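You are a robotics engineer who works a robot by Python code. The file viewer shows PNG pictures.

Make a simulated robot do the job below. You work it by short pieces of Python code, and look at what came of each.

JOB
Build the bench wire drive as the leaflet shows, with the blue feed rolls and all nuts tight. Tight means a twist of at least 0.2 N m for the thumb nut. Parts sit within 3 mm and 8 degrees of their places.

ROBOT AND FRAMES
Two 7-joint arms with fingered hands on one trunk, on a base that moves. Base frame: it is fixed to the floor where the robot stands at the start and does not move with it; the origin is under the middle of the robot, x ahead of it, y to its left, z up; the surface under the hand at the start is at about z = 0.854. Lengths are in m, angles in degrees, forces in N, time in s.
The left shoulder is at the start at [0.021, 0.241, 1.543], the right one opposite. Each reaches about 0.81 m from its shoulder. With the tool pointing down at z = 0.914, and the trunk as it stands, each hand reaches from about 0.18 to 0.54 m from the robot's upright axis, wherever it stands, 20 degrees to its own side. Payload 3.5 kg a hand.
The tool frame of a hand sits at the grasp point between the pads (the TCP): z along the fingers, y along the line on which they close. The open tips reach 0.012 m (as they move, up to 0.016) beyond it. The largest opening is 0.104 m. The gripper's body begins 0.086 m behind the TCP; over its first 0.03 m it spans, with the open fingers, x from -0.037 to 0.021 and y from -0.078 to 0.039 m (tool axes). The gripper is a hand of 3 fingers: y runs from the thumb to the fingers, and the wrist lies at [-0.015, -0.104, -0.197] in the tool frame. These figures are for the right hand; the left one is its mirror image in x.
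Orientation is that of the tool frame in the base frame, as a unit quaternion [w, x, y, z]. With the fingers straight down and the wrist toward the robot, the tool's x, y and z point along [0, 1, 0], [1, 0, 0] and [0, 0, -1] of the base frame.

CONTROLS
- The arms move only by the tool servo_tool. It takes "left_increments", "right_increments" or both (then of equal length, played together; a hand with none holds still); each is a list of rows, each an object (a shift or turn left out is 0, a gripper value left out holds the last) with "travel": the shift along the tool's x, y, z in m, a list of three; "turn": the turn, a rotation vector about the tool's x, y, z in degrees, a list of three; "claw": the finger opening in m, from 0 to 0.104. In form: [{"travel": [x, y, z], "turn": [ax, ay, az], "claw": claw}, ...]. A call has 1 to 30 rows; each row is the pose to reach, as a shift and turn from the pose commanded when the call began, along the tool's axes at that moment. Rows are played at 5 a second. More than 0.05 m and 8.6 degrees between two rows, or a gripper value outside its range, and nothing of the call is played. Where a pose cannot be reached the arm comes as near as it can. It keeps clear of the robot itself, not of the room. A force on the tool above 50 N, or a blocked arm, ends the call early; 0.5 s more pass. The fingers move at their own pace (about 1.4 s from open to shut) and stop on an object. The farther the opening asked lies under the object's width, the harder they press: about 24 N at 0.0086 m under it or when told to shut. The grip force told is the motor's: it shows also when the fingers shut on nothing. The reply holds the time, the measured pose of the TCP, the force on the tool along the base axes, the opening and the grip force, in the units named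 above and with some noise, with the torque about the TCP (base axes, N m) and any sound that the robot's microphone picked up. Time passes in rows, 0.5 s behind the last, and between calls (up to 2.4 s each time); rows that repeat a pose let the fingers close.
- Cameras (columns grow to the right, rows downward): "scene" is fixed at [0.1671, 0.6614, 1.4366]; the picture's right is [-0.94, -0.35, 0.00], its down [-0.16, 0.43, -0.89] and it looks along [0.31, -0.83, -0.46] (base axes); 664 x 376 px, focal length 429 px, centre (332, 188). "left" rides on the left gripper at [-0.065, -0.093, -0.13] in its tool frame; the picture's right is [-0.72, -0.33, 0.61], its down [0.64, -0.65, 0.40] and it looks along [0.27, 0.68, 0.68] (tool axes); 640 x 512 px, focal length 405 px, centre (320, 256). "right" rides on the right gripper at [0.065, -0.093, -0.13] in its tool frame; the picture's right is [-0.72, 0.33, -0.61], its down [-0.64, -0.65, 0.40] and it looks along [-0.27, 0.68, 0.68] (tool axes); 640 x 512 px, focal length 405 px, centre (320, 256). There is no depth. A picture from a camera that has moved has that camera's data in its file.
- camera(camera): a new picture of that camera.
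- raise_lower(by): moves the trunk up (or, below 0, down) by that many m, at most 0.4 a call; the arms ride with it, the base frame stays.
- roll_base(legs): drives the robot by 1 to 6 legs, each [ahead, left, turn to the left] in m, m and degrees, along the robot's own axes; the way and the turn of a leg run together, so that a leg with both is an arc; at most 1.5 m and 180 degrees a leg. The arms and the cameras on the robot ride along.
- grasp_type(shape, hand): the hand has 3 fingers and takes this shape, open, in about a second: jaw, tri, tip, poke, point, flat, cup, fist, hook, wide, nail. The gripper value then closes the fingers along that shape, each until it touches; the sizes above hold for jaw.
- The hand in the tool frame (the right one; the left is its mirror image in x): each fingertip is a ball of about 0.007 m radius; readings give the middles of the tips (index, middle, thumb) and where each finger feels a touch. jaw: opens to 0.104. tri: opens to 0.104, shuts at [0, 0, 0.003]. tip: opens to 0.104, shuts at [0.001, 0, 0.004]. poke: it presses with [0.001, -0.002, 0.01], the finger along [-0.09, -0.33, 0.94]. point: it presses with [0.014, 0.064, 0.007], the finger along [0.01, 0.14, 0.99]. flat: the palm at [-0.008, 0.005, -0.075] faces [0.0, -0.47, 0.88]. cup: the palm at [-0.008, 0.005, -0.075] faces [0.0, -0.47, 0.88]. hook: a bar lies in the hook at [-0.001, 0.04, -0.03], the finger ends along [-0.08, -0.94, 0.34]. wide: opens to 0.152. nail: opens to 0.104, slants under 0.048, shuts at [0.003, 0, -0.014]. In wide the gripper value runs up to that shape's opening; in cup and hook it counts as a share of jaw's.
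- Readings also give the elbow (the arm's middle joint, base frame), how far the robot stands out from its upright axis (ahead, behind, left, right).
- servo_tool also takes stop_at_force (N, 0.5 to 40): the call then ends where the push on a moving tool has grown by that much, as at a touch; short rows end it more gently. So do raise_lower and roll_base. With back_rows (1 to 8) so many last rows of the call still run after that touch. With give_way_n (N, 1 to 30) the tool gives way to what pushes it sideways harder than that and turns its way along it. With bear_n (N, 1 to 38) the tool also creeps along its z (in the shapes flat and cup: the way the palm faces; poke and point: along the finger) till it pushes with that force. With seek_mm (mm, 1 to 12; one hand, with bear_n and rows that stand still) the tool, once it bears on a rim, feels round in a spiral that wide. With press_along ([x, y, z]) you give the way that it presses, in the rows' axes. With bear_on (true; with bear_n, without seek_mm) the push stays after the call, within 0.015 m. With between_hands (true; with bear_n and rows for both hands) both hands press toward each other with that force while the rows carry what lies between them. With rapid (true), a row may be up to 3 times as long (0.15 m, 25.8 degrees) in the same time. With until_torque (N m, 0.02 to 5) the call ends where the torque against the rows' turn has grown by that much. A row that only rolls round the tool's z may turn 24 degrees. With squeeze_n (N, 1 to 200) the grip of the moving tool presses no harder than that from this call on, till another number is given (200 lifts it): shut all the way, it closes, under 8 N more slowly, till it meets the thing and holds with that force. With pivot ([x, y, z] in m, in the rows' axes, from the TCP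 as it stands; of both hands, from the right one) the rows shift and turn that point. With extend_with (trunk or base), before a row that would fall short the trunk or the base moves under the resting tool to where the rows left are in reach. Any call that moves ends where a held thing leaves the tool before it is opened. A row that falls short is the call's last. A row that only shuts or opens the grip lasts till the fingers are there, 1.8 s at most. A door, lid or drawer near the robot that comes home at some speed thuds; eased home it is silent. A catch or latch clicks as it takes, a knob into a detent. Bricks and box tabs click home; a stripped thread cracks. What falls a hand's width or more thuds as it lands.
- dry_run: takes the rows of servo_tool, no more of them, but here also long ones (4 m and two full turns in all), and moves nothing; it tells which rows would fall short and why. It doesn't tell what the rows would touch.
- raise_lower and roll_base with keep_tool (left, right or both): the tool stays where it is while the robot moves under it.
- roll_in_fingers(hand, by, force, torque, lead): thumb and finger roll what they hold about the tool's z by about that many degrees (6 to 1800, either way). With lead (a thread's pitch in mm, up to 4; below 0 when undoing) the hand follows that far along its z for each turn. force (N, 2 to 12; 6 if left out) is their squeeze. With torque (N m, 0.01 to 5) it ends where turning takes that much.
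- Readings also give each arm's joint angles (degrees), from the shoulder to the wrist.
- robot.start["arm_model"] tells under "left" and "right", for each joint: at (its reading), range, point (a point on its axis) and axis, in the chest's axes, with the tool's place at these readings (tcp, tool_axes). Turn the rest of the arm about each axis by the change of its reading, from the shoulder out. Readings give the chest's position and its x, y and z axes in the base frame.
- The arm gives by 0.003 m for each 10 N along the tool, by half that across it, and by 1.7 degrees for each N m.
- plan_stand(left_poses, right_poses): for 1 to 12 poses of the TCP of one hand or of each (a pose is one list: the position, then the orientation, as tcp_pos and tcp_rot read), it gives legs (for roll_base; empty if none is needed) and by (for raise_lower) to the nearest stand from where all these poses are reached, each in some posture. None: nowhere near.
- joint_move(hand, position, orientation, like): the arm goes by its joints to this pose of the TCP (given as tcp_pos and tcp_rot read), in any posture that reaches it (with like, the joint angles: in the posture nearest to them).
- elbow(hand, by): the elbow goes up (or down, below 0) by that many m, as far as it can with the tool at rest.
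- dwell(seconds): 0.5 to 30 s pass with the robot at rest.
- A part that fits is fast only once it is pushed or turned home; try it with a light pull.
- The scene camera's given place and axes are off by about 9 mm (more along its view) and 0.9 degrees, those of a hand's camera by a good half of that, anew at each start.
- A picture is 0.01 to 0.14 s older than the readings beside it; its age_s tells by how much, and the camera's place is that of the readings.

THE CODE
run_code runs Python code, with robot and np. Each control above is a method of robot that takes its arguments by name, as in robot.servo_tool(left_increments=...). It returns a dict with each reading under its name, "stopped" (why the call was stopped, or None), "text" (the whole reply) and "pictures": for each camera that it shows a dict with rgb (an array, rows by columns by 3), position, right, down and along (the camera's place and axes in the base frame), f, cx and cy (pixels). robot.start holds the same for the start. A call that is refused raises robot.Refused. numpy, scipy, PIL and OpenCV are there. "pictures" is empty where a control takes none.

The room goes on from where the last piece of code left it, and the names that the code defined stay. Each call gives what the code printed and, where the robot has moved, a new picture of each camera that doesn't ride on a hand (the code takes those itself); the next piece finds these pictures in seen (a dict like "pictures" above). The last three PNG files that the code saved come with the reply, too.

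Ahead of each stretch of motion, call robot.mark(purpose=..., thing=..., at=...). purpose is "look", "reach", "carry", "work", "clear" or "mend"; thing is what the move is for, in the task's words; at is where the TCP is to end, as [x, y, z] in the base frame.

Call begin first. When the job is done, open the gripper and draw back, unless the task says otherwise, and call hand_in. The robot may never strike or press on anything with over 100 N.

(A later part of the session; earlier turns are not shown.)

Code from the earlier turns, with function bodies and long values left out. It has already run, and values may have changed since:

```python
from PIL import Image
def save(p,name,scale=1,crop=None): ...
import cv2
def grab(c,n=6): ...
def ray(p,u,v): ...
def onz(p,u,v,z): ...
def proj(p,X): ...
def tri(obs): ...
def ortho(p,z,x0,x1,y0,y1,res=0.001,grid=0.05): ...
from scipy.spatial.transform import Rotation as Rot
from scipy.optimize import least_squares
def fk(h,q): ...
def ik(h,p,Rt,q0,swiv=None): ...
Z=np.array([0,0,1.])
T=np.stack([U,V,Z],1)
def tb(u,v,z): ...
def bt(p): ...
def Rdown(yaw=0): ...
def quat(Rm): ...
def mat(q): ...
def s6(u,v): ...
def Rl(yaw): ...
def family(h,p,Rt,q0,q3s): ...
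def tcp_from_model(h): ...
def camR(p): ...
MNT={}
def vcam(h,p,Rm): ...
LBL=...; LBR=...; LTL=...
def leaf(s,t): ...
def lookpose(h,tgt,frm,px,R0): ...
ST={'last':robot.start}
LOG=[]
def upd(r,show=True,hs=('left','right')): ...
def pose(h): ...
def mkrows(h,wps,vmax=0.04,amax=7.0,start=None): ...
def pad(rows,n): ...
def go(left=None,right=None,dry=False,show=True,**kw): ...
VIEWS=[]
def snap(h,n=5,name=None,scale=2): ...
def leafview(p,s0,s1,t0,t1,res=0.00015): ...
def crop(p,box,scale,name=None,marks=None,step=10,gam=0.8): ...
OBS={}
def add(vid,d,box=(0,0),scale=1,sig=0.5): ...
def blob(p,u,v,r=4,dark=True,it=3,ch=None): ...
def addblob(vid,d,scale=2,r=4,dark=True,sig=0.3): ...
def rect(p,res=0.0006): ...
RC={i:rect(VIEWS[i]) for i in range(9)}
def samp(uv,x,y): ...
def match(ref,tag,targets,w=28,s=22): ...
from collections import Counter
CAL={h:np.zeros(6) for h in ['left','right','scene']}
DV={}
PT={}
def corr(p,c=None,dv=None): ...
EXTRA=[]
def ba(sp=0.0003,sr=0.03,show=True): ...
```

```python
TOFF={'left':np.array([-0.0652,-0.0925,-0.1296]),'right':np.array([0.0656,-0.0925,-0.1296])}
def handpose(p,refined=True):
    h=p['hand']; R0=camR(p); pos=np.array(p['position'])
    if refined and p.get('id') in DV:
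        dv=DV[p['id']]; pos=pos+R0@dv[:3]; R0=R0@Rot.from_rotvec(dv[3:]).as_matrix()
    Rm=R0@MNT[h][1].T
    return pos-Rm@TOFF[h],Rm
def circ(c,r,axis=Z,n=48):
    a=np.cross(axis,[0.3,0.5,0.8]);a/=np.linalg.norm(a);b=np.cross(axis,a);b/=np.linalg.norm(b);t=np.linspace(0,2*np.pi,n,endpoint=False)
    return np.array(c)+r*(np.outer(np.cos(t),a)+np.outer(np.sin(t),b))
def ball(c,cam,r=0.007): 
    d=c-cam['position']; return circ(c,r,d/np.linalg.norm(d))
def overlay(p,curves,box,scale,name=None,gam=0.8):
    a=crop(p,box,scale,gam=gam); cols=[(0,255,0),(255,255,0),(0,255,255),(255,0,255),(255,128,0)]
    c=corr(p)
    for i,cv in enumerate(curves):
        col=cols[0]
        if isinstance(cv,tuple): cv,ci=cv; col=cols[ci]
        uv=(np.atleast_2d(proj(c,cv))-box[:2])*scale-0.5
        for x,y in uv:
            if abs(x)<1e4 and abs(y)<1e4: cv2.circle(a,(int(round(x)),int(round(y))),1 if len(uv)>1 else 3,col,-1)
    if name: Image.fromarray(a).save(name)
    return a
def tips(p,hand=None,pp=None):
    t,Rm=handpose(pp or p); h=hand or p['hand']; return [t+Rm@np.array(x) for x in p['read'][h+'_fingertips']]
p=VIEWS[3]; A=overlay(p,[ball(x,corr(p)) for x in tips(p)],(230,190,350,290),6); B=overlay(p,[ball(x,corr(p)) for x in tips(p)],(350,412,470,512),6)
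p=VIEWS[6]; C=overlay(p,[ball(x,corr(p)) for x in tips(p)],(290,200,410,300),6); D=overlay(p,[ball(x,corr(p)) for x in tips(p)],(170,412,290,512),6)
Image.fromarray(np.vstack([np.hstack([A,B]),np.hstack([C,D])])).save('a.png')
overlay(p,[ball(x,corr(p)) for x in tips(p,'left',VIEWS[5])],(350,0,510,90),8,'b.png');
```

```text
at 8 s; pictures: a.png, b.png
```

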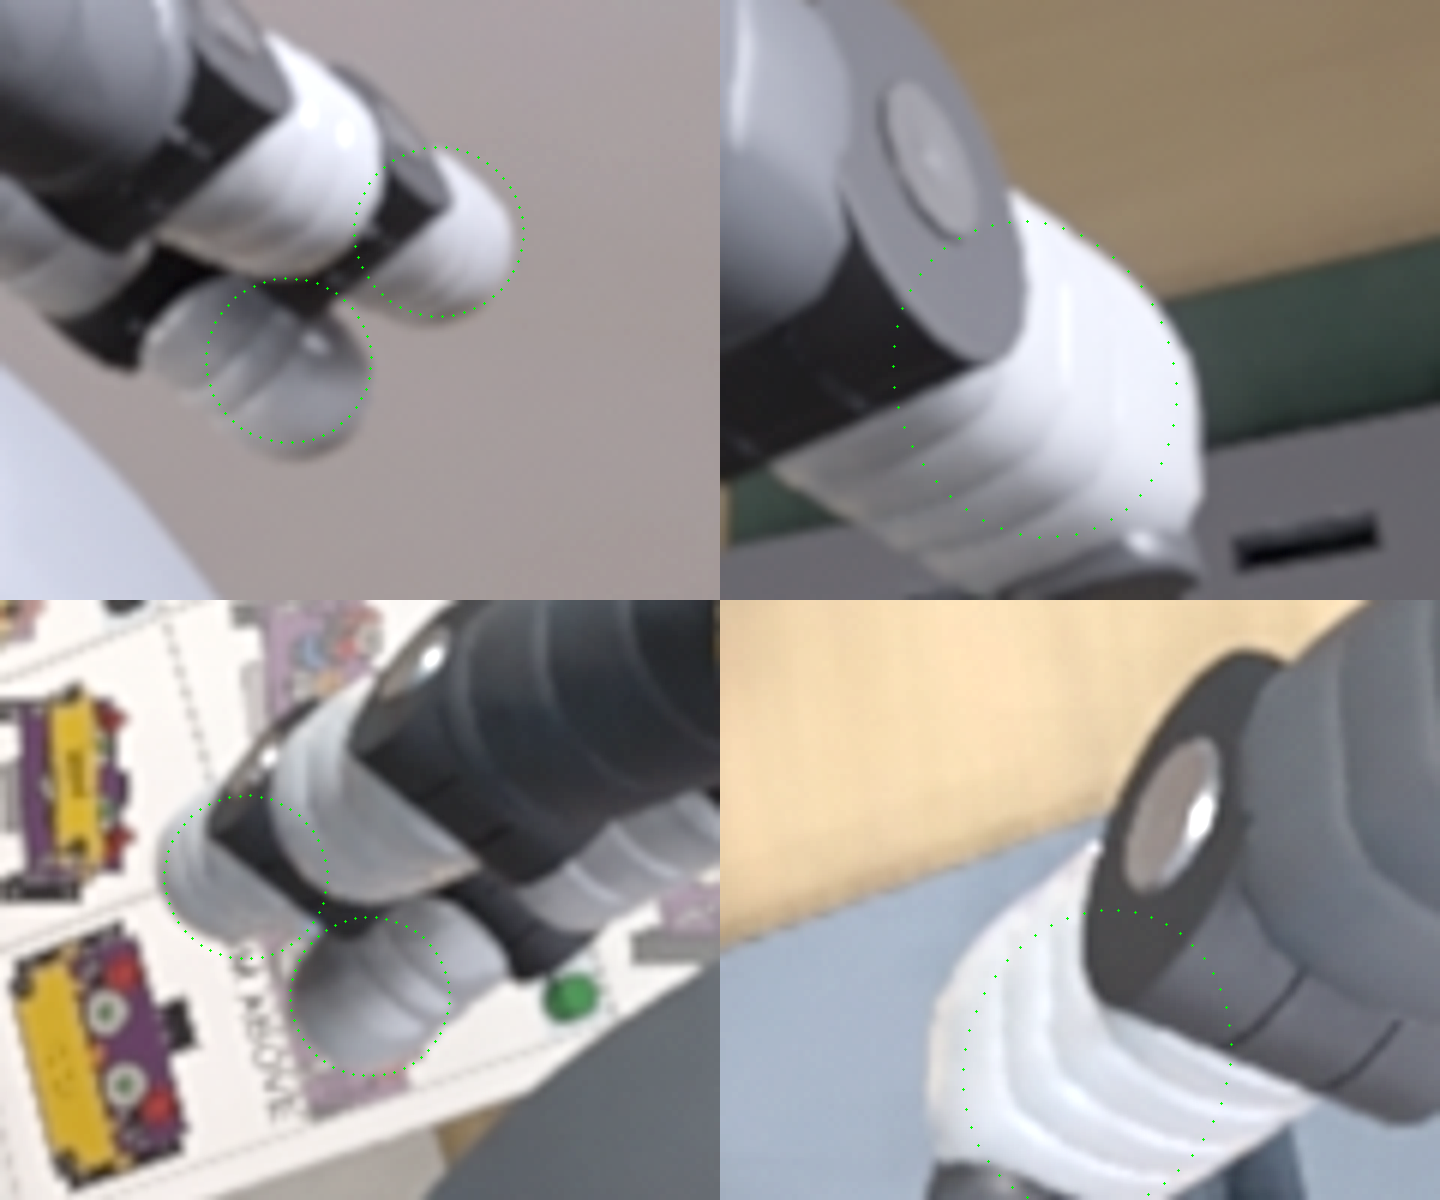

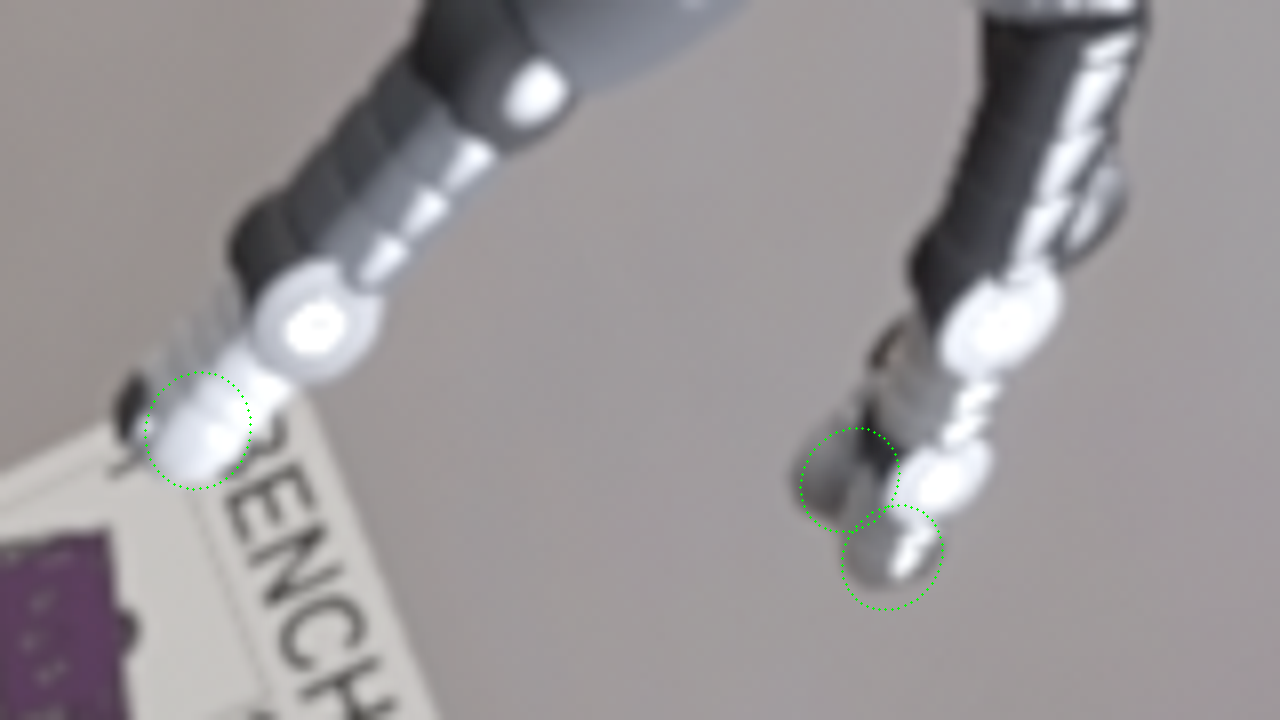

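```python
CP={}
def pose(h):
    # hand pose from the hand camera's place (less noisy than the tcp reading)
    key=(h,len(LOG))
    if key not in CP:
        p=robot.camera(camera=h)['pictures'][h]; p=dict(p); p['hand']=h; CP[key]=handpose(p,False)
    return CP[key]
def W(u,v,z,yaw=0,**o): return (tb(u/1000,v/1000,z/1000),Rdown(yaw) if np.isscalar(yaw) else yaw,o)
def mm(p): return (bt(p)*1000).round(1)
def Pm(u,v,z): return tb(u/1000,v/1000,z/1000)
def mark(purpose,thing,u,v,z): robot.mark(purpose=purpose,thing=thing,at=Pm(u,v,z).round(4).tolist())
def where(h):
    p,Rm=pose(h); y=bt(Rm[:,1]); print(h,'at',mm(p),'yaw %.2f'%np.degrees(np.arctan2(y[1],y[0])),'z',bt(Rm[:,2]).round(4),'tips',(np.array(ST['last'][h+'_fingertips'])*1000).round(1).tolist())
mark('reach','pinion',343,157,885)
go(left=[W(345,158,990,-20,claw=0.04)])
where('left')
a=snap('left',name='l.png');b=snap('right',name='r.png')
```

```text
t 10.5 stopped: None
  left [0.3443 0.1583 0.9899] yaw -20.0 z [ 0.001 -0.001 -1.   ] F [-0.3 -0.3  0.4] M [-0.03, 0.02, 0.01] open 0.0409 grip 0.0 q [9.1, 39.2, -34.9, 137.2, 17.9, -81.7, 33.3] elb [0.089 0.42  1.103]
  extra {"left joints allow a turn about the tool's z of": [240.0, -70.0]}
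left at [344.6 158.6 989.8] yaw -19.96 z [ 0.0018 -0.0015 -1.    ] tips [[-6.0, 26.9, 3.6], [10.1, 27.2, 3.6], [0.0, -26.8, 2.8]]
view 9 left
view 10 right
at 11 s; pictures: scene, l.png, r.png
```

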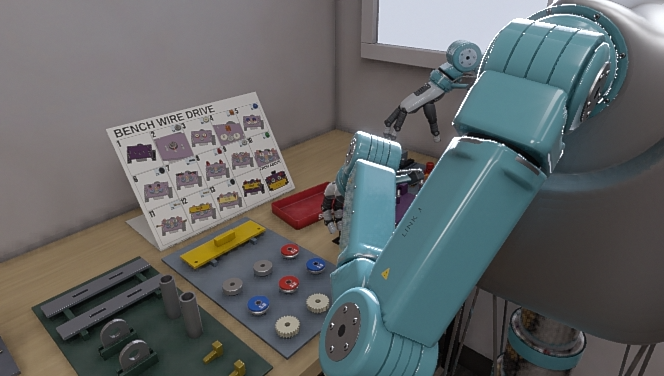

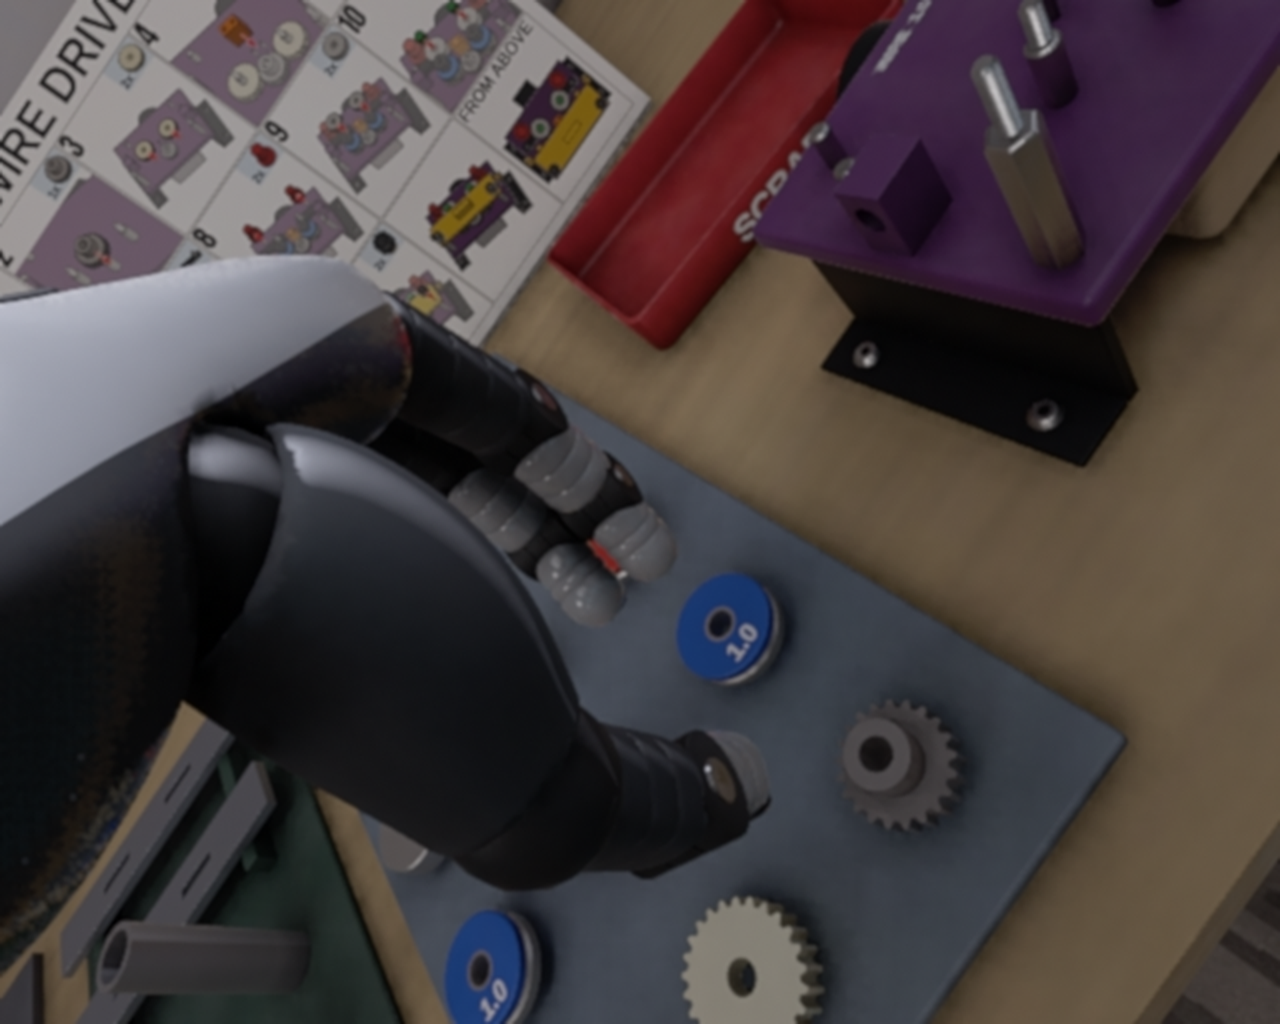

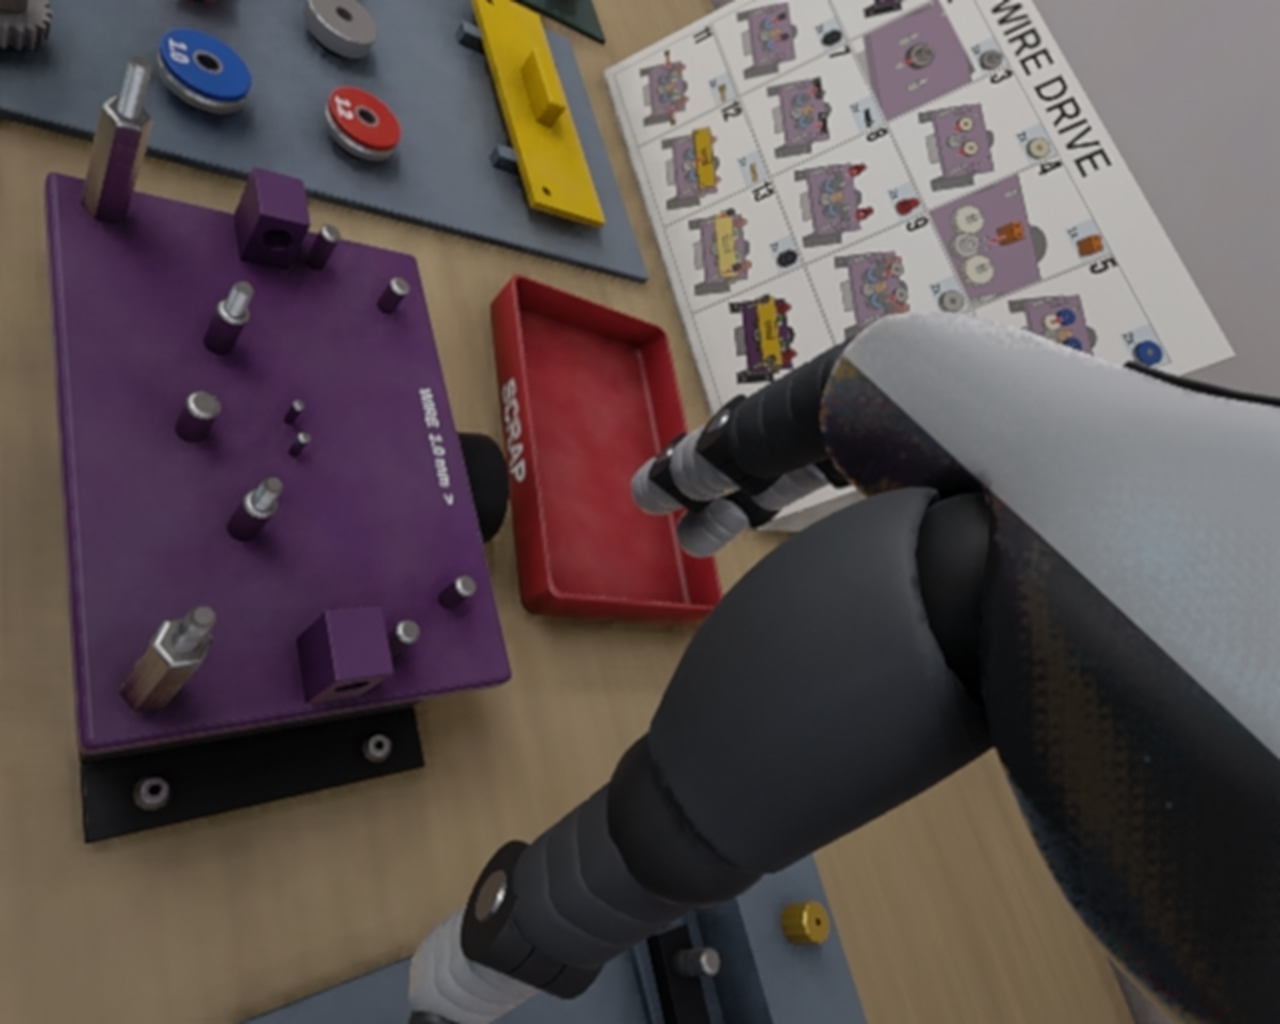

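```python
LFT={}
def fitplane():
    X=np.array([PT[n] for n in PT if n.startswith('lf')]); c=X.mean(0); n=np.linalg.svd(X-c)[2][2]
    e1=np.cross(Z,n);e1/=np.linalg.norm(e1);e2=np.cross(n,e1); return e1,e2
def patch(p,X,e1,e2,w,res=0.0006):
    a=np.arange(-w,w+1)*res; A,B=np.meshgrid(a,a); uv=proj(corr(p),(X+A[...,None]*e1+B[...,None]*e2).reshape(-1,3)).reshape(A.shape+(2,)).astype(np.float32)
    H,Wd=p['rgb'].shape[:2]
    if uv.min()<1 or uv[...,0].max()>Wd-1 or uv[...,1].max()>H-1: return None,None
    return cv2.GaussianBlur(cv2.remap(p['rgb'].astype(np.float32).mean(2),uv[...,0]-.5,uv[...,1]-.5,cv2.INTER_CUBIC),(0,0),1.5),uv
def autoleaf(p,w=24,s=8):
    e1,e2=fitplane(); n=0
    for k in [k for k in PT if k.startswith('lf')]:
        if (PT[k]-p['position'])@p['along']<0.1: continue
        ref=1 if k.startswith('lfa') else 7
        t,_=patch(VIEWS[ref],PT[k],e1,e2,w); g,uv=patch(p,PT[k],e1,e2,w+s)
        if t is None or g is None: continue
        c=cv2.matchTemplate(g,t,cv2.TM_CCOEFF_NORMED); _,mx,_,(a,b)=cv2.minMaxLoc(c)
        if mx<0.94 or min(a,b)<1 or max(a,b)>2*s-1: continue
        da=0.5*(c[b,a-1]-c[b,a+1])/(c[b,a-1]-2*mx+c[b,a+1]); db=0.5*(c[b-1,a]-c[b+1,a])/(c[b-1,a]-2*mx+c[b+1,a])
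        OBS[(p['id'],k)]=(*map(float,samp(uv,float(a+w+da),float(b+w+db))),0.3); n+=1
    print('leaf matches',p['id'],n)
autoleaf(VIEWS[9]); autoleaf(VIEWS[10])
p=VIEWS[9]
overlay(p,[PT[k] for k in PT if not k.startswith('lf')],(360,0,640,240),5,'a.png')
overlay(p,[PT[k] for k in PT if not k.startswith('lf')],(320,270,520,512),5,'b.png');
```

```text
leaf matches 9 37
leaf matches 10 57
at 11 s; pictures: a.png, b.png
```

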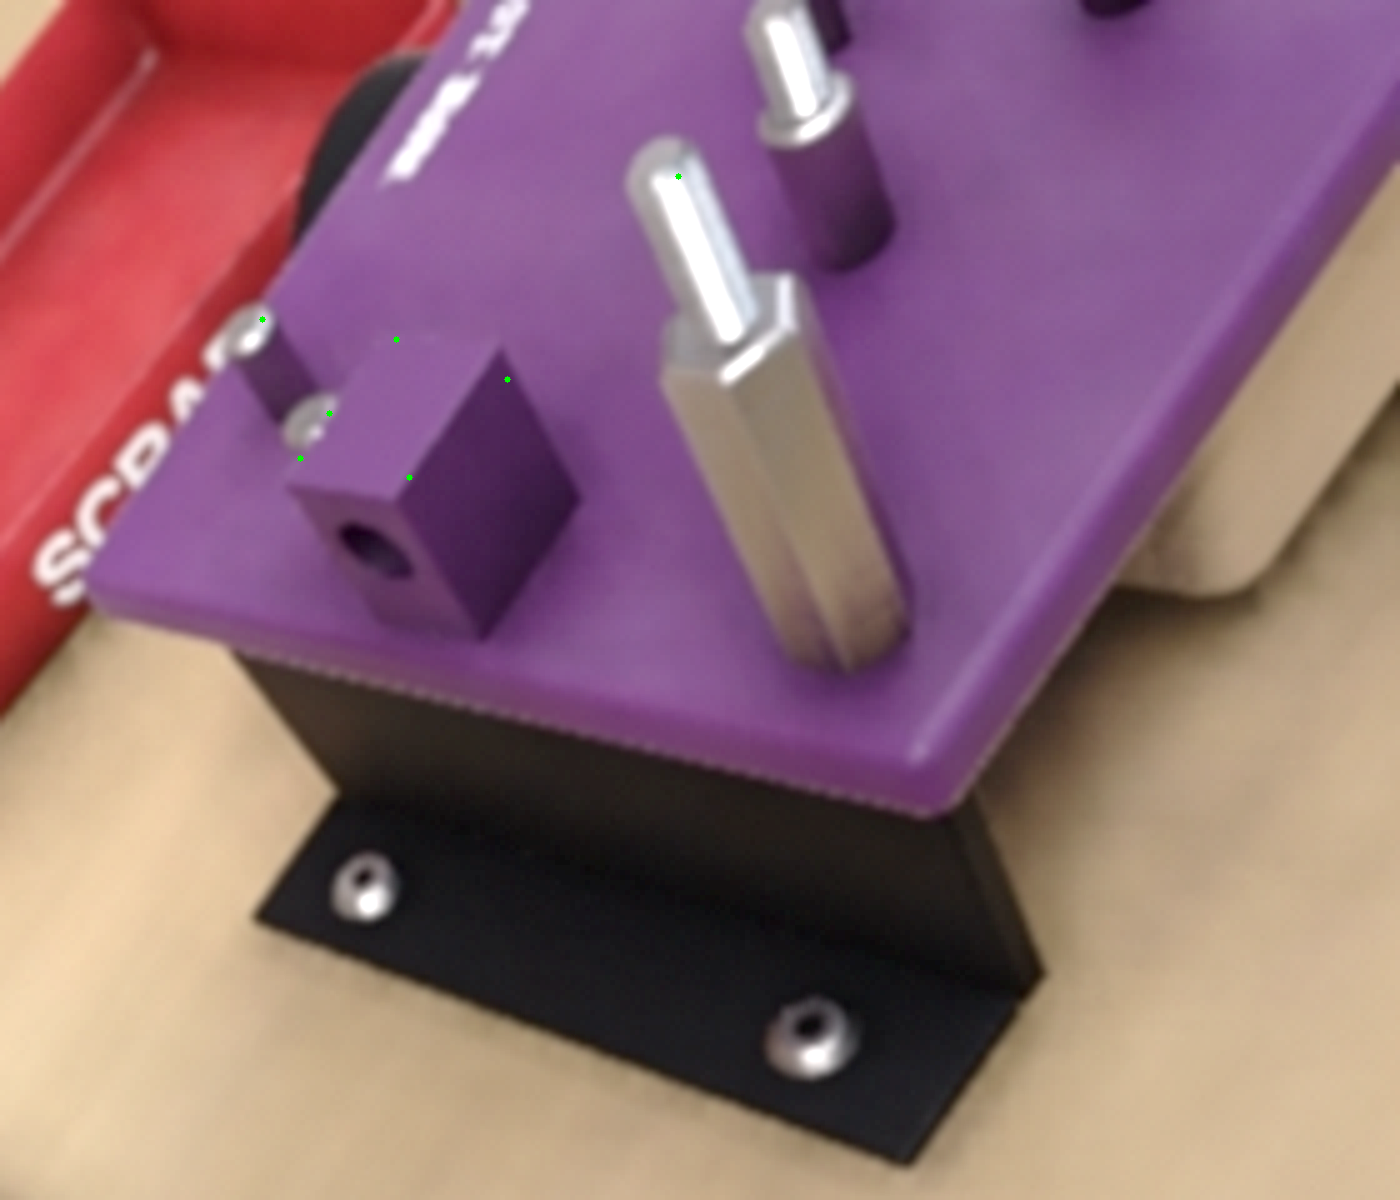

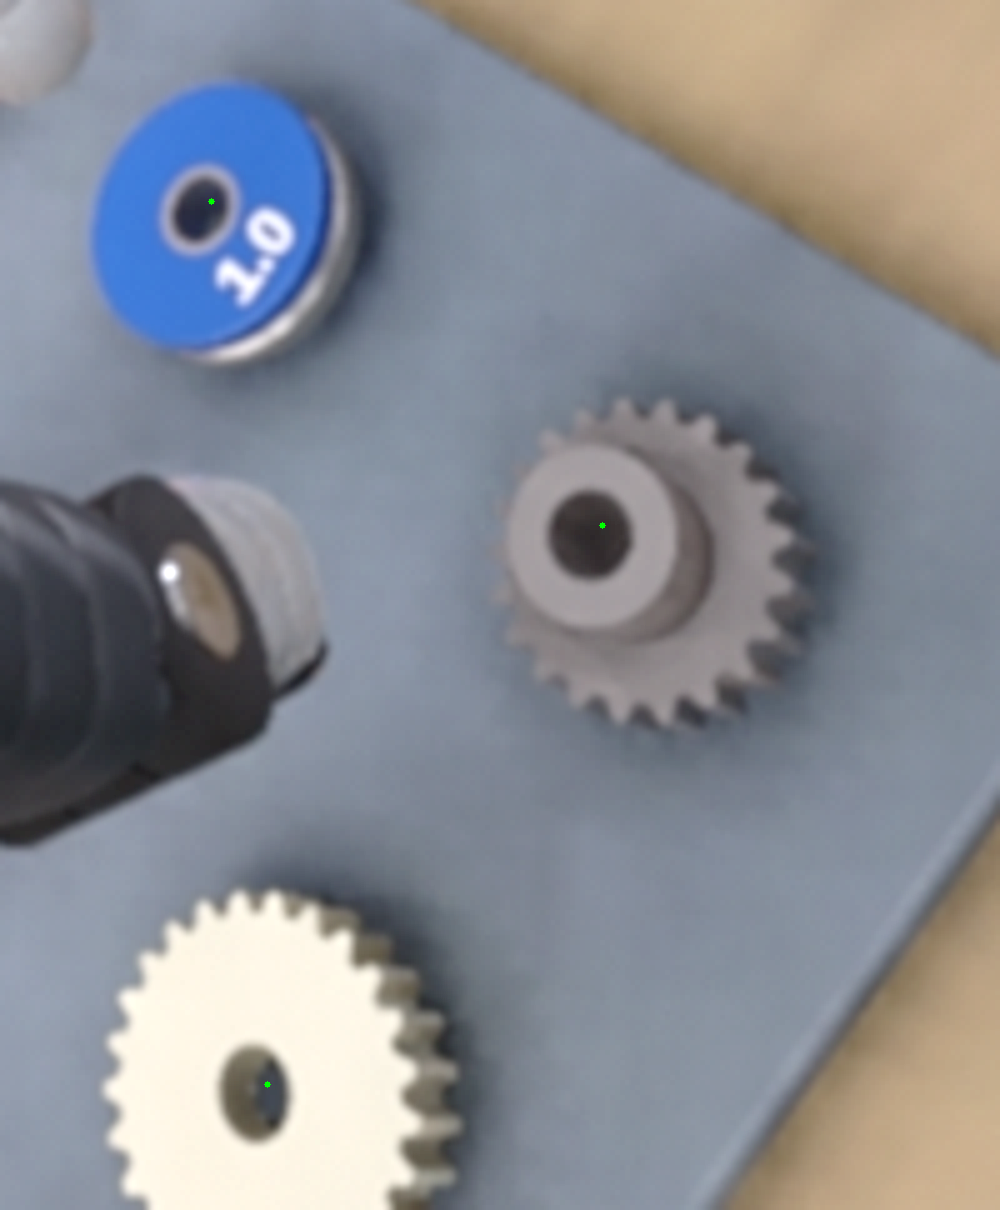

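```python
add(9,dict(studL=(662,172),knobL=(249,330),pivL=(314,424),bL1=(398,497),bL2=(288,487),bL4=(502,342),scr3=(810,1026),scr4=(363,877)),(360,0),5,0.5)
add(9,dict(axL=(775,14)),(360,0),5,1.0)
add(9,dict(blueA=(201,210),pinion=(590,535),gearA=(255,1093)),(320,270),5,0.3)
addblob(9,dict(blueB=(480,970)),r=8)
for k in [(2,'pivR'),(2,'knobR'),(4,'pivL'),(4,'knobL')]: OBS.pop(k)
add(2,dict(pivR=(45,625),knobR=(96,565)),(0,0),2,0.6); add(4,dict(pivL=(190,743),knobL=(238,787),axL=(58,829),studL=(23,679)),(0,0),2,0.7)
def sym(P_,C_):
    e=[(P_[a+'L'][2]-P_[a+'R'][2])/0.0002 for a in ['stud','piv','knob','ax','dow']]
    b=[P_[k][2] for k in ['bL1','bL2','bL3','bL4','bR1','bR2','bR3','bR4']]; e+=list((np.array(b)-np.mean(b))/0.0003)
    for g in [['blueA','blueB','redA','redB'],['gearA','gearB'],['grayA','grayB'],['gholeL','gholeR']]:
        b=[P_[k][2] for k in g]; e+=list((np.array(b)-np.mean(b))/0.0002)
    return np.array(e)
EXTRA[:]=[sym]
ba()
```

```text
left [-1.34  6.11  7.83] [0.189 0.145 0.486] +- [0.8  0.75 0.89] [0.056 0.048 0.042]
right [ 5.92 -0.62  0.27] [ 0.042 -0.074 -0.001] +- [0.86 0.82 0.85] [0.056 0.053 0.042]
scene [ 5.08  0.33 -8.08] [-0.286 -0.316  0.594] +- [1.58 2.04 1.18] [0.085 0.086 0.075]
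 v 0 99 rms 0.12 [ 0.01  0.   -0.01] [-0.001 -0.001  0.001] []
 v 1 87 rms 0.11 [0.06 0.37 0.09] [-0.041 -0.003  0.014] []
 v 2 40 rms 0.11 [ 0.05  0.31 -0.  ] [-0.017  0.002 -0.025] []
 v 3 21 rms 0.10 [ 0.43 -0.7   0.05] [ 0.055  0.026 -0.025] []
 v 4 29 rms 0.28 [-0.14 -0.1  -0.34] [ 0.012 -0.022 -0.013] []
 v 5 44 rms 0.08 [-0.35  0.28 -0.44] [-0.031 -0.007  0.01 ] []
 v 6 43 rms 0.33 [ 0.4  -0.28  0.2 ] [0.05  0.055 0.014] []
 v 7 58 rms 0.12 [-0.27  0.39  0.46] [-0.021 -0.022 -0.017] []
 v 8 59 rms 0.22 [-0.02 -0.14 -0.  ] [-0.031 -0.006  0.016] []
 v 9 48 rms 0.20 [ 0.12 -0.28 -0.08] [0.039 0.006 0.021] []
 v 10 57 rms 0.09 [-0.23  0.21  0.15] [-0.014 -0.03   0.007] []
armApin [ 561.9 -300.2  891.8] 2 [1.5 1.4 3. ]
axL [395.9 -36.4 952.8] 4 [0.6 0.6 1.3]
axR [ 395.  -108.6  952.8] 2 [0.7 0.6 1.4]
bL1 [409.2  23.5 946.8] 3 [0.6 0.6 1.3]
bL2 [426.5  23.9 946.7] 3 [0.6 0.6 1.3]
bL3 [426.1   2.8 946.7] 2 [0.7 0.6 1.4]
bL4 [408.7   2.  946.7] 3 [0.6 0.6 1.3]
bR1 [ 406.7 -147.5  946.7] 2 [0.7 0.6 1.4]
bR2 [ 423.7 -147.7  946.7] 2 [0.7 0.6 1.4]
bR3 [ 423.8 -169.5  946.6] 2 [0.7 0.6 1.4]
bR4 [ 406.2 -169.   946.6] 2 [0.7 0.6 1.4]
blueA [424.5 156.3 877.4] 6 [0.7 0.5 1.4]
blueB [426.6 312.6 877.4] 5 [0.7 0.6 1.4]
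dowL [416.1 -66.1 930.4] 3 [0.7 0.6 1.5]
dowR [415.9 -79.3 930.4] 3 [0.7 0.6 1.5]
gearA [345.6 235.7 875.2] 3 [0.7 0.6 1.5]
gearB [346.7 313.7 875.2] 2 [0.8 0.7 1.5]
gholeL [626.5 315.4 875.6] 4 [0.9 0.7 1.4]
gholeR [624.  143.3 875.6] 6 [0.8 0.6 1.4]
grayA [505.5 233.2 877.3] 5 [0.7 0.6 1.5]
grayB [506.6 311.3 877.3] 4 [0.8 0.7 1.5]
knobL [464.9  -7.4 934.5] 5 [0.7 0.6 1.3]
knobR [ 463.1 -139.5  934.5] 4 [0.7 0.6 1.4]
motor [383.5 -72.3 936.6] 3 [0.8 0.7 1.8]
nut1 [ 475.2 -313.6  879.9] 2 [0.9 1.  3. ]
pinion [344.5 157.5 887.4] 3 [0.6 0.5 1.6]
pivL [437.7   9.1 938.5] 5 [0.6 0.6 1.3]
pivR [ 435.6 -155.   938.5] 4 [0.7 0.6 1.3]
redA [504.5 155.1 877.4] 5 [0.7 0.6 1.4]
redB [425.5 234.3 877.4] 4 [0.7 0.6 1.4]
scr1 [ 373.9 -178.5  861.7] 2 [1.1 0.6 4.8]
scr2 [ 454.9 -178.9  856.2] 3 [1.  0.6 2.4]
studL [365.4  14.  984.6] 4 [0.6 0.6 1.3]
studR [ 363.1 -157.9  984.7] 2 [0.6 0.6 1.3]
cost 89.78048493809044 830
at 11 s; pictures: none, as the robot has not moved
```

```python
def C(u,v,z,d,n=48): return circ(Pm(u,v,z),d/2000,Z,n)
def at(k): return bt(PT[k])*1000
def px2z(p,x,y,z,box=(0,0),scale=1): return mm(onz(corr(p),box[0]+x/scale,box[1]+y/scale,z/1000))
p=VIEWS[9]; u,v,z=at('pinion'); gu,gv,gz=at('gearA'); bu,bv,bz=at('blueA')
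overlay(p,[C(u,v,z,22),C(u,v,z,10.5),(C(u,v,z-12,22),1),(C(u,v,z-12,37),2),(C(u,v,z-24,37),3),C(gu,gv,gz,46),C(gu,gv,gz,10.5),(C(gu,gv,gz-12,46),3),C(bu,bv,bz,40),(C(bu,bv,bz-14,40),3)],(320,270,520,512),5,'a.png')
p=VIEWS[8]; zp=920.5
cs=[]
for k,d in [('motor',10),('axL',10),('axR',10),('dowL',4),('dowR',4),('pivL',8),('knobL',8),('pivR',8),('knobR',8),('studL',14),('studR',14)]:
    u,v,z=at(k); cs+=[C(u,v,z,6 if k[:2] in('ax','st') else d,20),(C(u,v,zp,d,20),1)]
    if k[:2]=='ax': cs.append((C(u,v,941.5,d,20),2))
    if k[:2]=='st': cs.append((C(u,v,970,d,20),2))
overlay(p,cs,(20,20,260,380),4,'b.png');
```

```text
at 11 s; pictures: a.png, b.png
```

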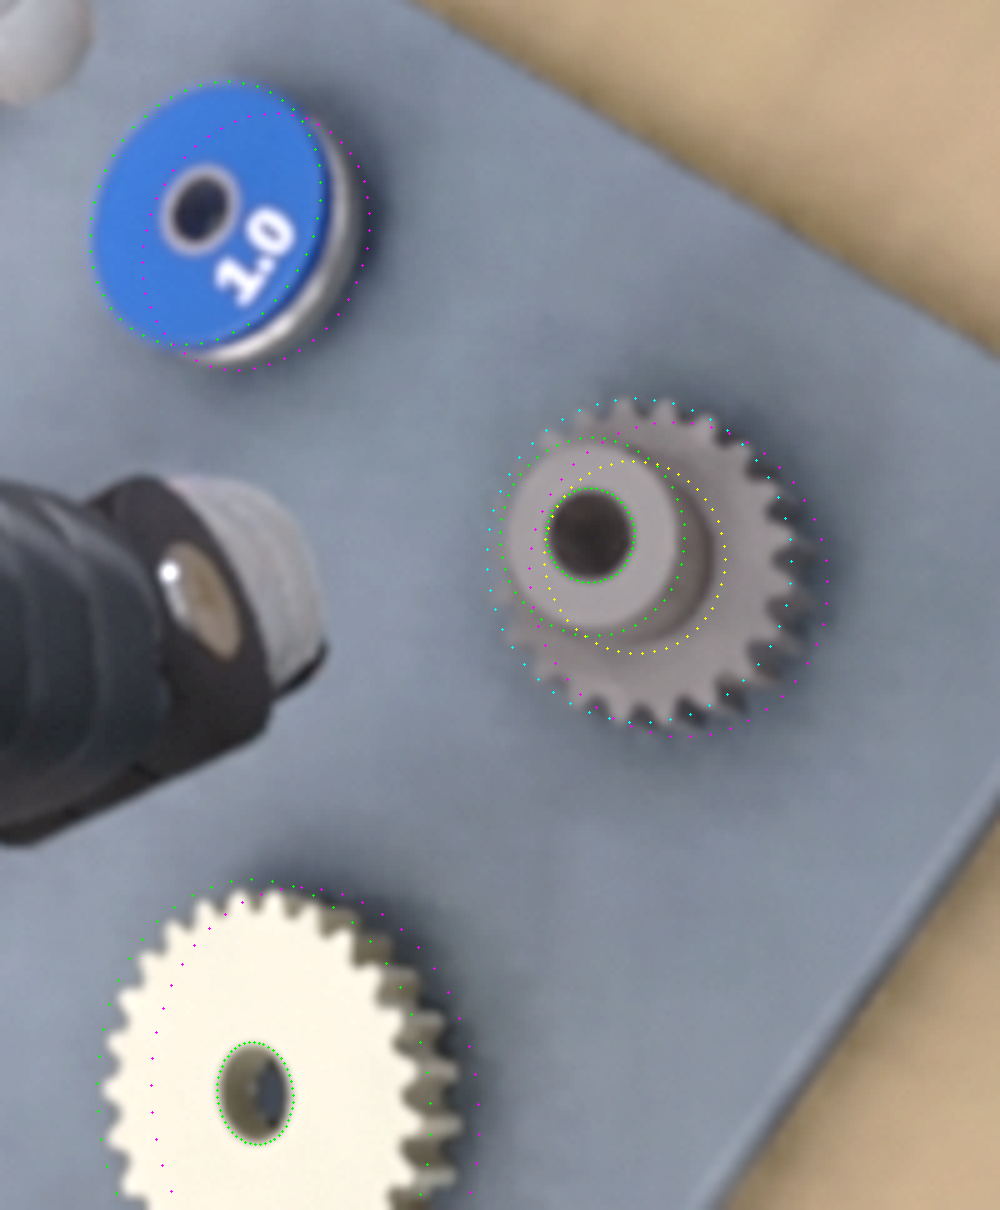

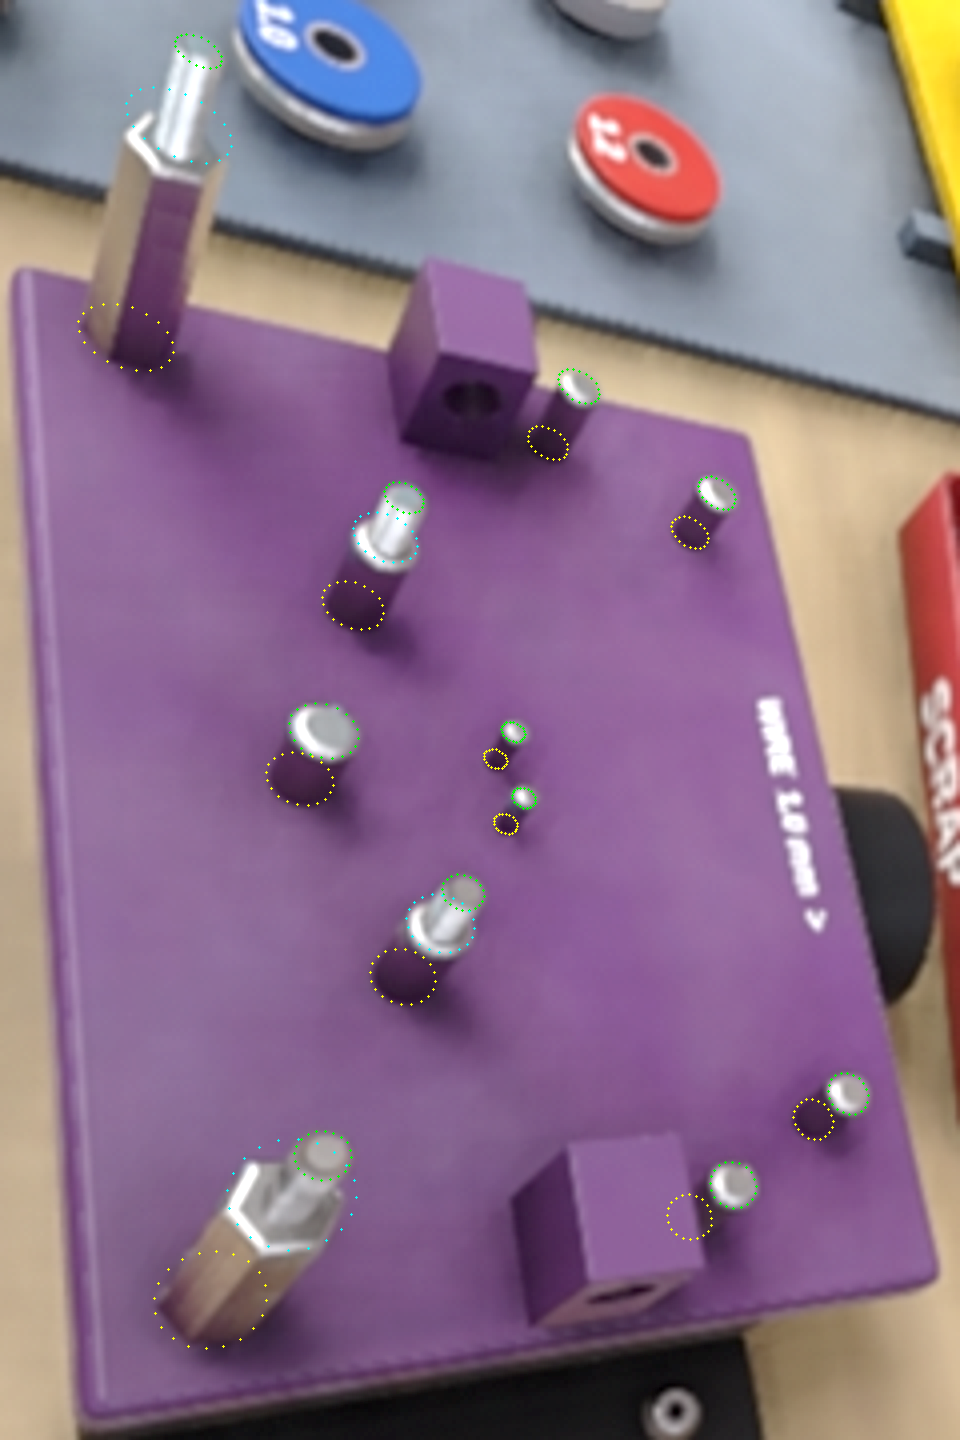

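```python
def tcp_for(u,v,z,yaw,off):
    Rm=Rdown(yaw) if np.isscalar(yaw) else yaw
    return mm(Pm(u,v,z)-Rm@(np.array(off)/1000))
u,v,z=at('pinion'); g=tcp_for(u,v,887.7,-20,(2.0,0.9,0)); print(g)
go(left=[W(g[0],g[1],910,-20),W(*g,-20,v=0.008)])
where('left')
a=snap('left'); 
overlay(a,[C(u,v,z,20),C(u,v,z,10),(C(u,v,z-10,36),2)]+[(ball(x,corr(a)),1) for x in tips(a)],(230,220,450,440),5,'a.png');
```

```text
[343.  155.9 887.7]
Traceback (most recent call last):
  File "code23", line 6, in <module>
    go(left=[W(g[0],g[1],910,-20),W(*g,-20,v=0.008)])
                                  ~^^^^^^^^^^^^^^^^
TypeError: W() got multiple values for argument 'v'
at 11 s; pictures: none, as the robot has not moved
```

```python
def W(u,v,z,yaw=0,/,**o): return (tb(u/1000,v/1000,z/1000),Rdown(yaw) if np.isscalar(yaw) else yaw,o)
go(left=[W(g[0],g[1],910,-20),W(*g,-20,v=0.008)])
where('left')
a=snap('left'); 
overlay(a,[C(u,v,z,20),C(u,v,z,10),(C(u,v,z-10,36),2)]+[(ball(x,corr(a)),1) for x in tips(a)],(230,220,450,440),5,'a.png');
```

```text
t 11.9 stopped: None
  left [0.3422 0.1557 0.8862] yaw -20.0 z [-0.003  0.003 -1.   ] F [-0.5  1.1  0.1] M [0.02, -0.02, -0.01] open 0.0409 grip 0.1 q [1.5, 36.4, -39.3, 121.1, 7.9, -62.5, 32.1] elb [0.055 0.403 1.087]
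  extra {"left joints allow a turn about the tool's z of": [240.0, -70.0]}
left at [342.9 156.1 887.3] yaw -20.08 z [-0.0002  0.0018 -1.    ] tips [[-6.0, 26.9, 3.6], [10.1, 27.2, 3.6], [-0.1, -27.7, 3.0]]
view 11 left
at 12 s; pictures: scene, a.png
```

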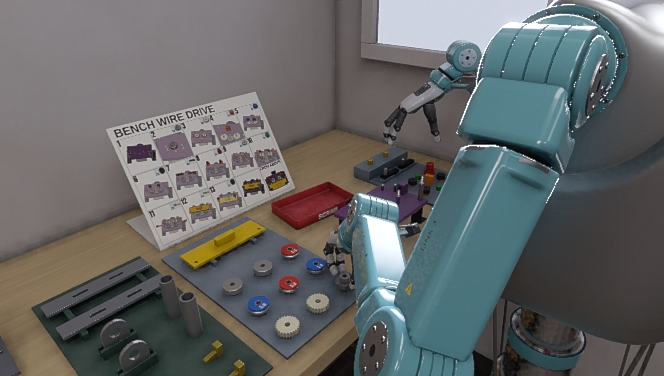

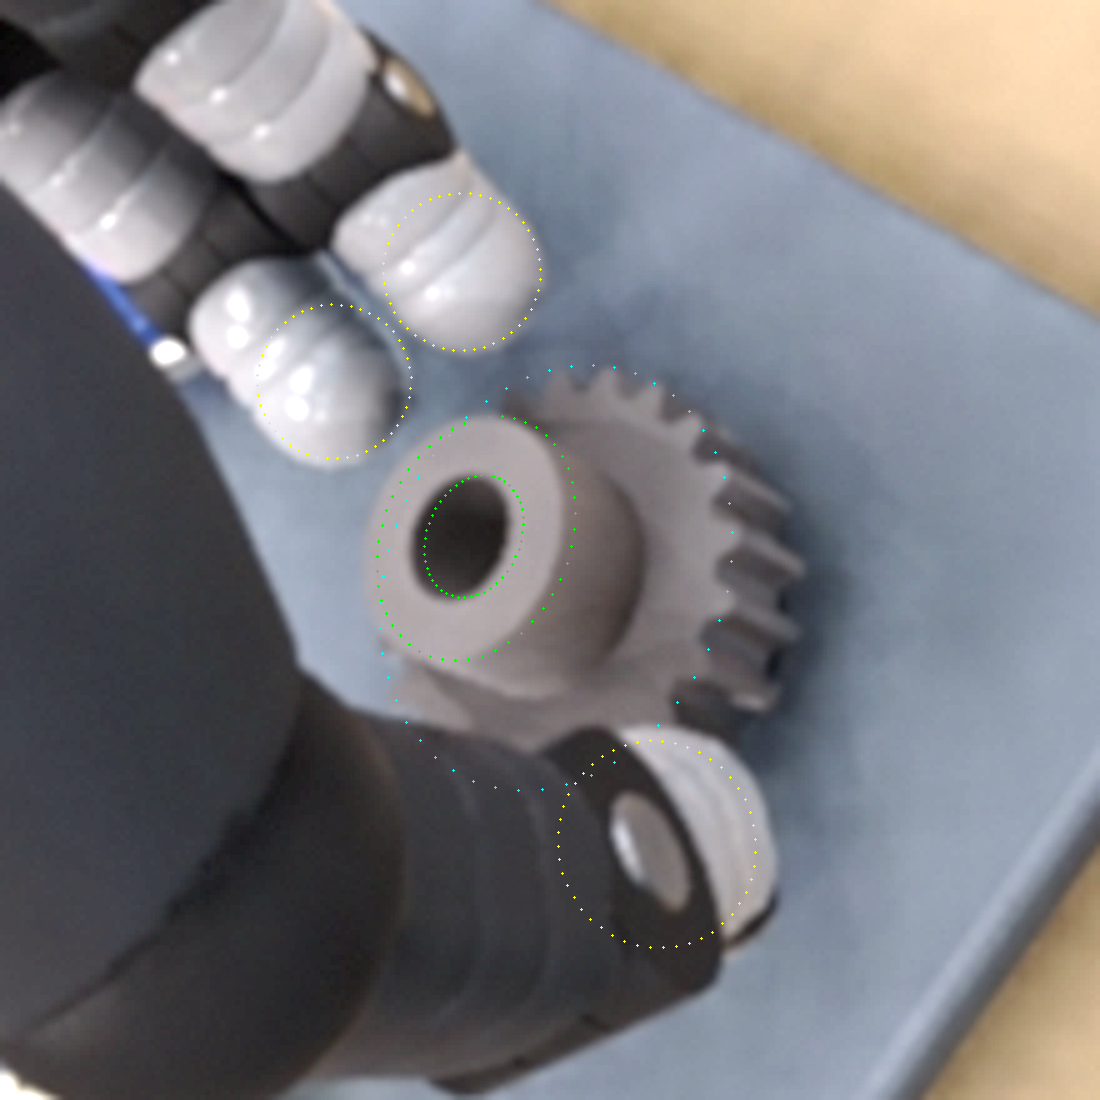

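```python
add(11,dict(pinion=(461,537)),(230,220),5,0.3)
autoleaf(VIEWS[11])
save(VIEWS[11],'a.png',2)
ba(sp=0.0004,sr=0.04,show=False); print(at('pinion'),at('gearA'),at('blueA'),at('motor'),DV[11][:3]*1000, mm(handpose(VIEWS[11])[0]))
```

```text
leaf matches 11 21
left [-1.63  5.25  7.25] [0.148 0.17  0.497] +- [0.92 0.82 1.05] [0.062 0.055 0.047]
right [ 6.47 -1.03 -0.42] [ 0.037 -0.089  0.015] +- [0.97 0.94 1.  ] [0.065 0.059 0.05 ]
scene [ 5.48 -1.2  -7.3 ] [-0.308 -0.32   0.582] +- [1.7  2.08 1.26] [0.091 0.096 0.081]
cost 81.97040774241842 874
[344.3072 157.1567 889.0106] [345.4508 235.161  876.845 ] [424.2294 155.9111 878.8897] [383.3125 -72.4174 937.9877] [ 0.3657 -0.041   0.3792] [342.9 155.9 886.8]
at 12 s; pictures: a.png
```

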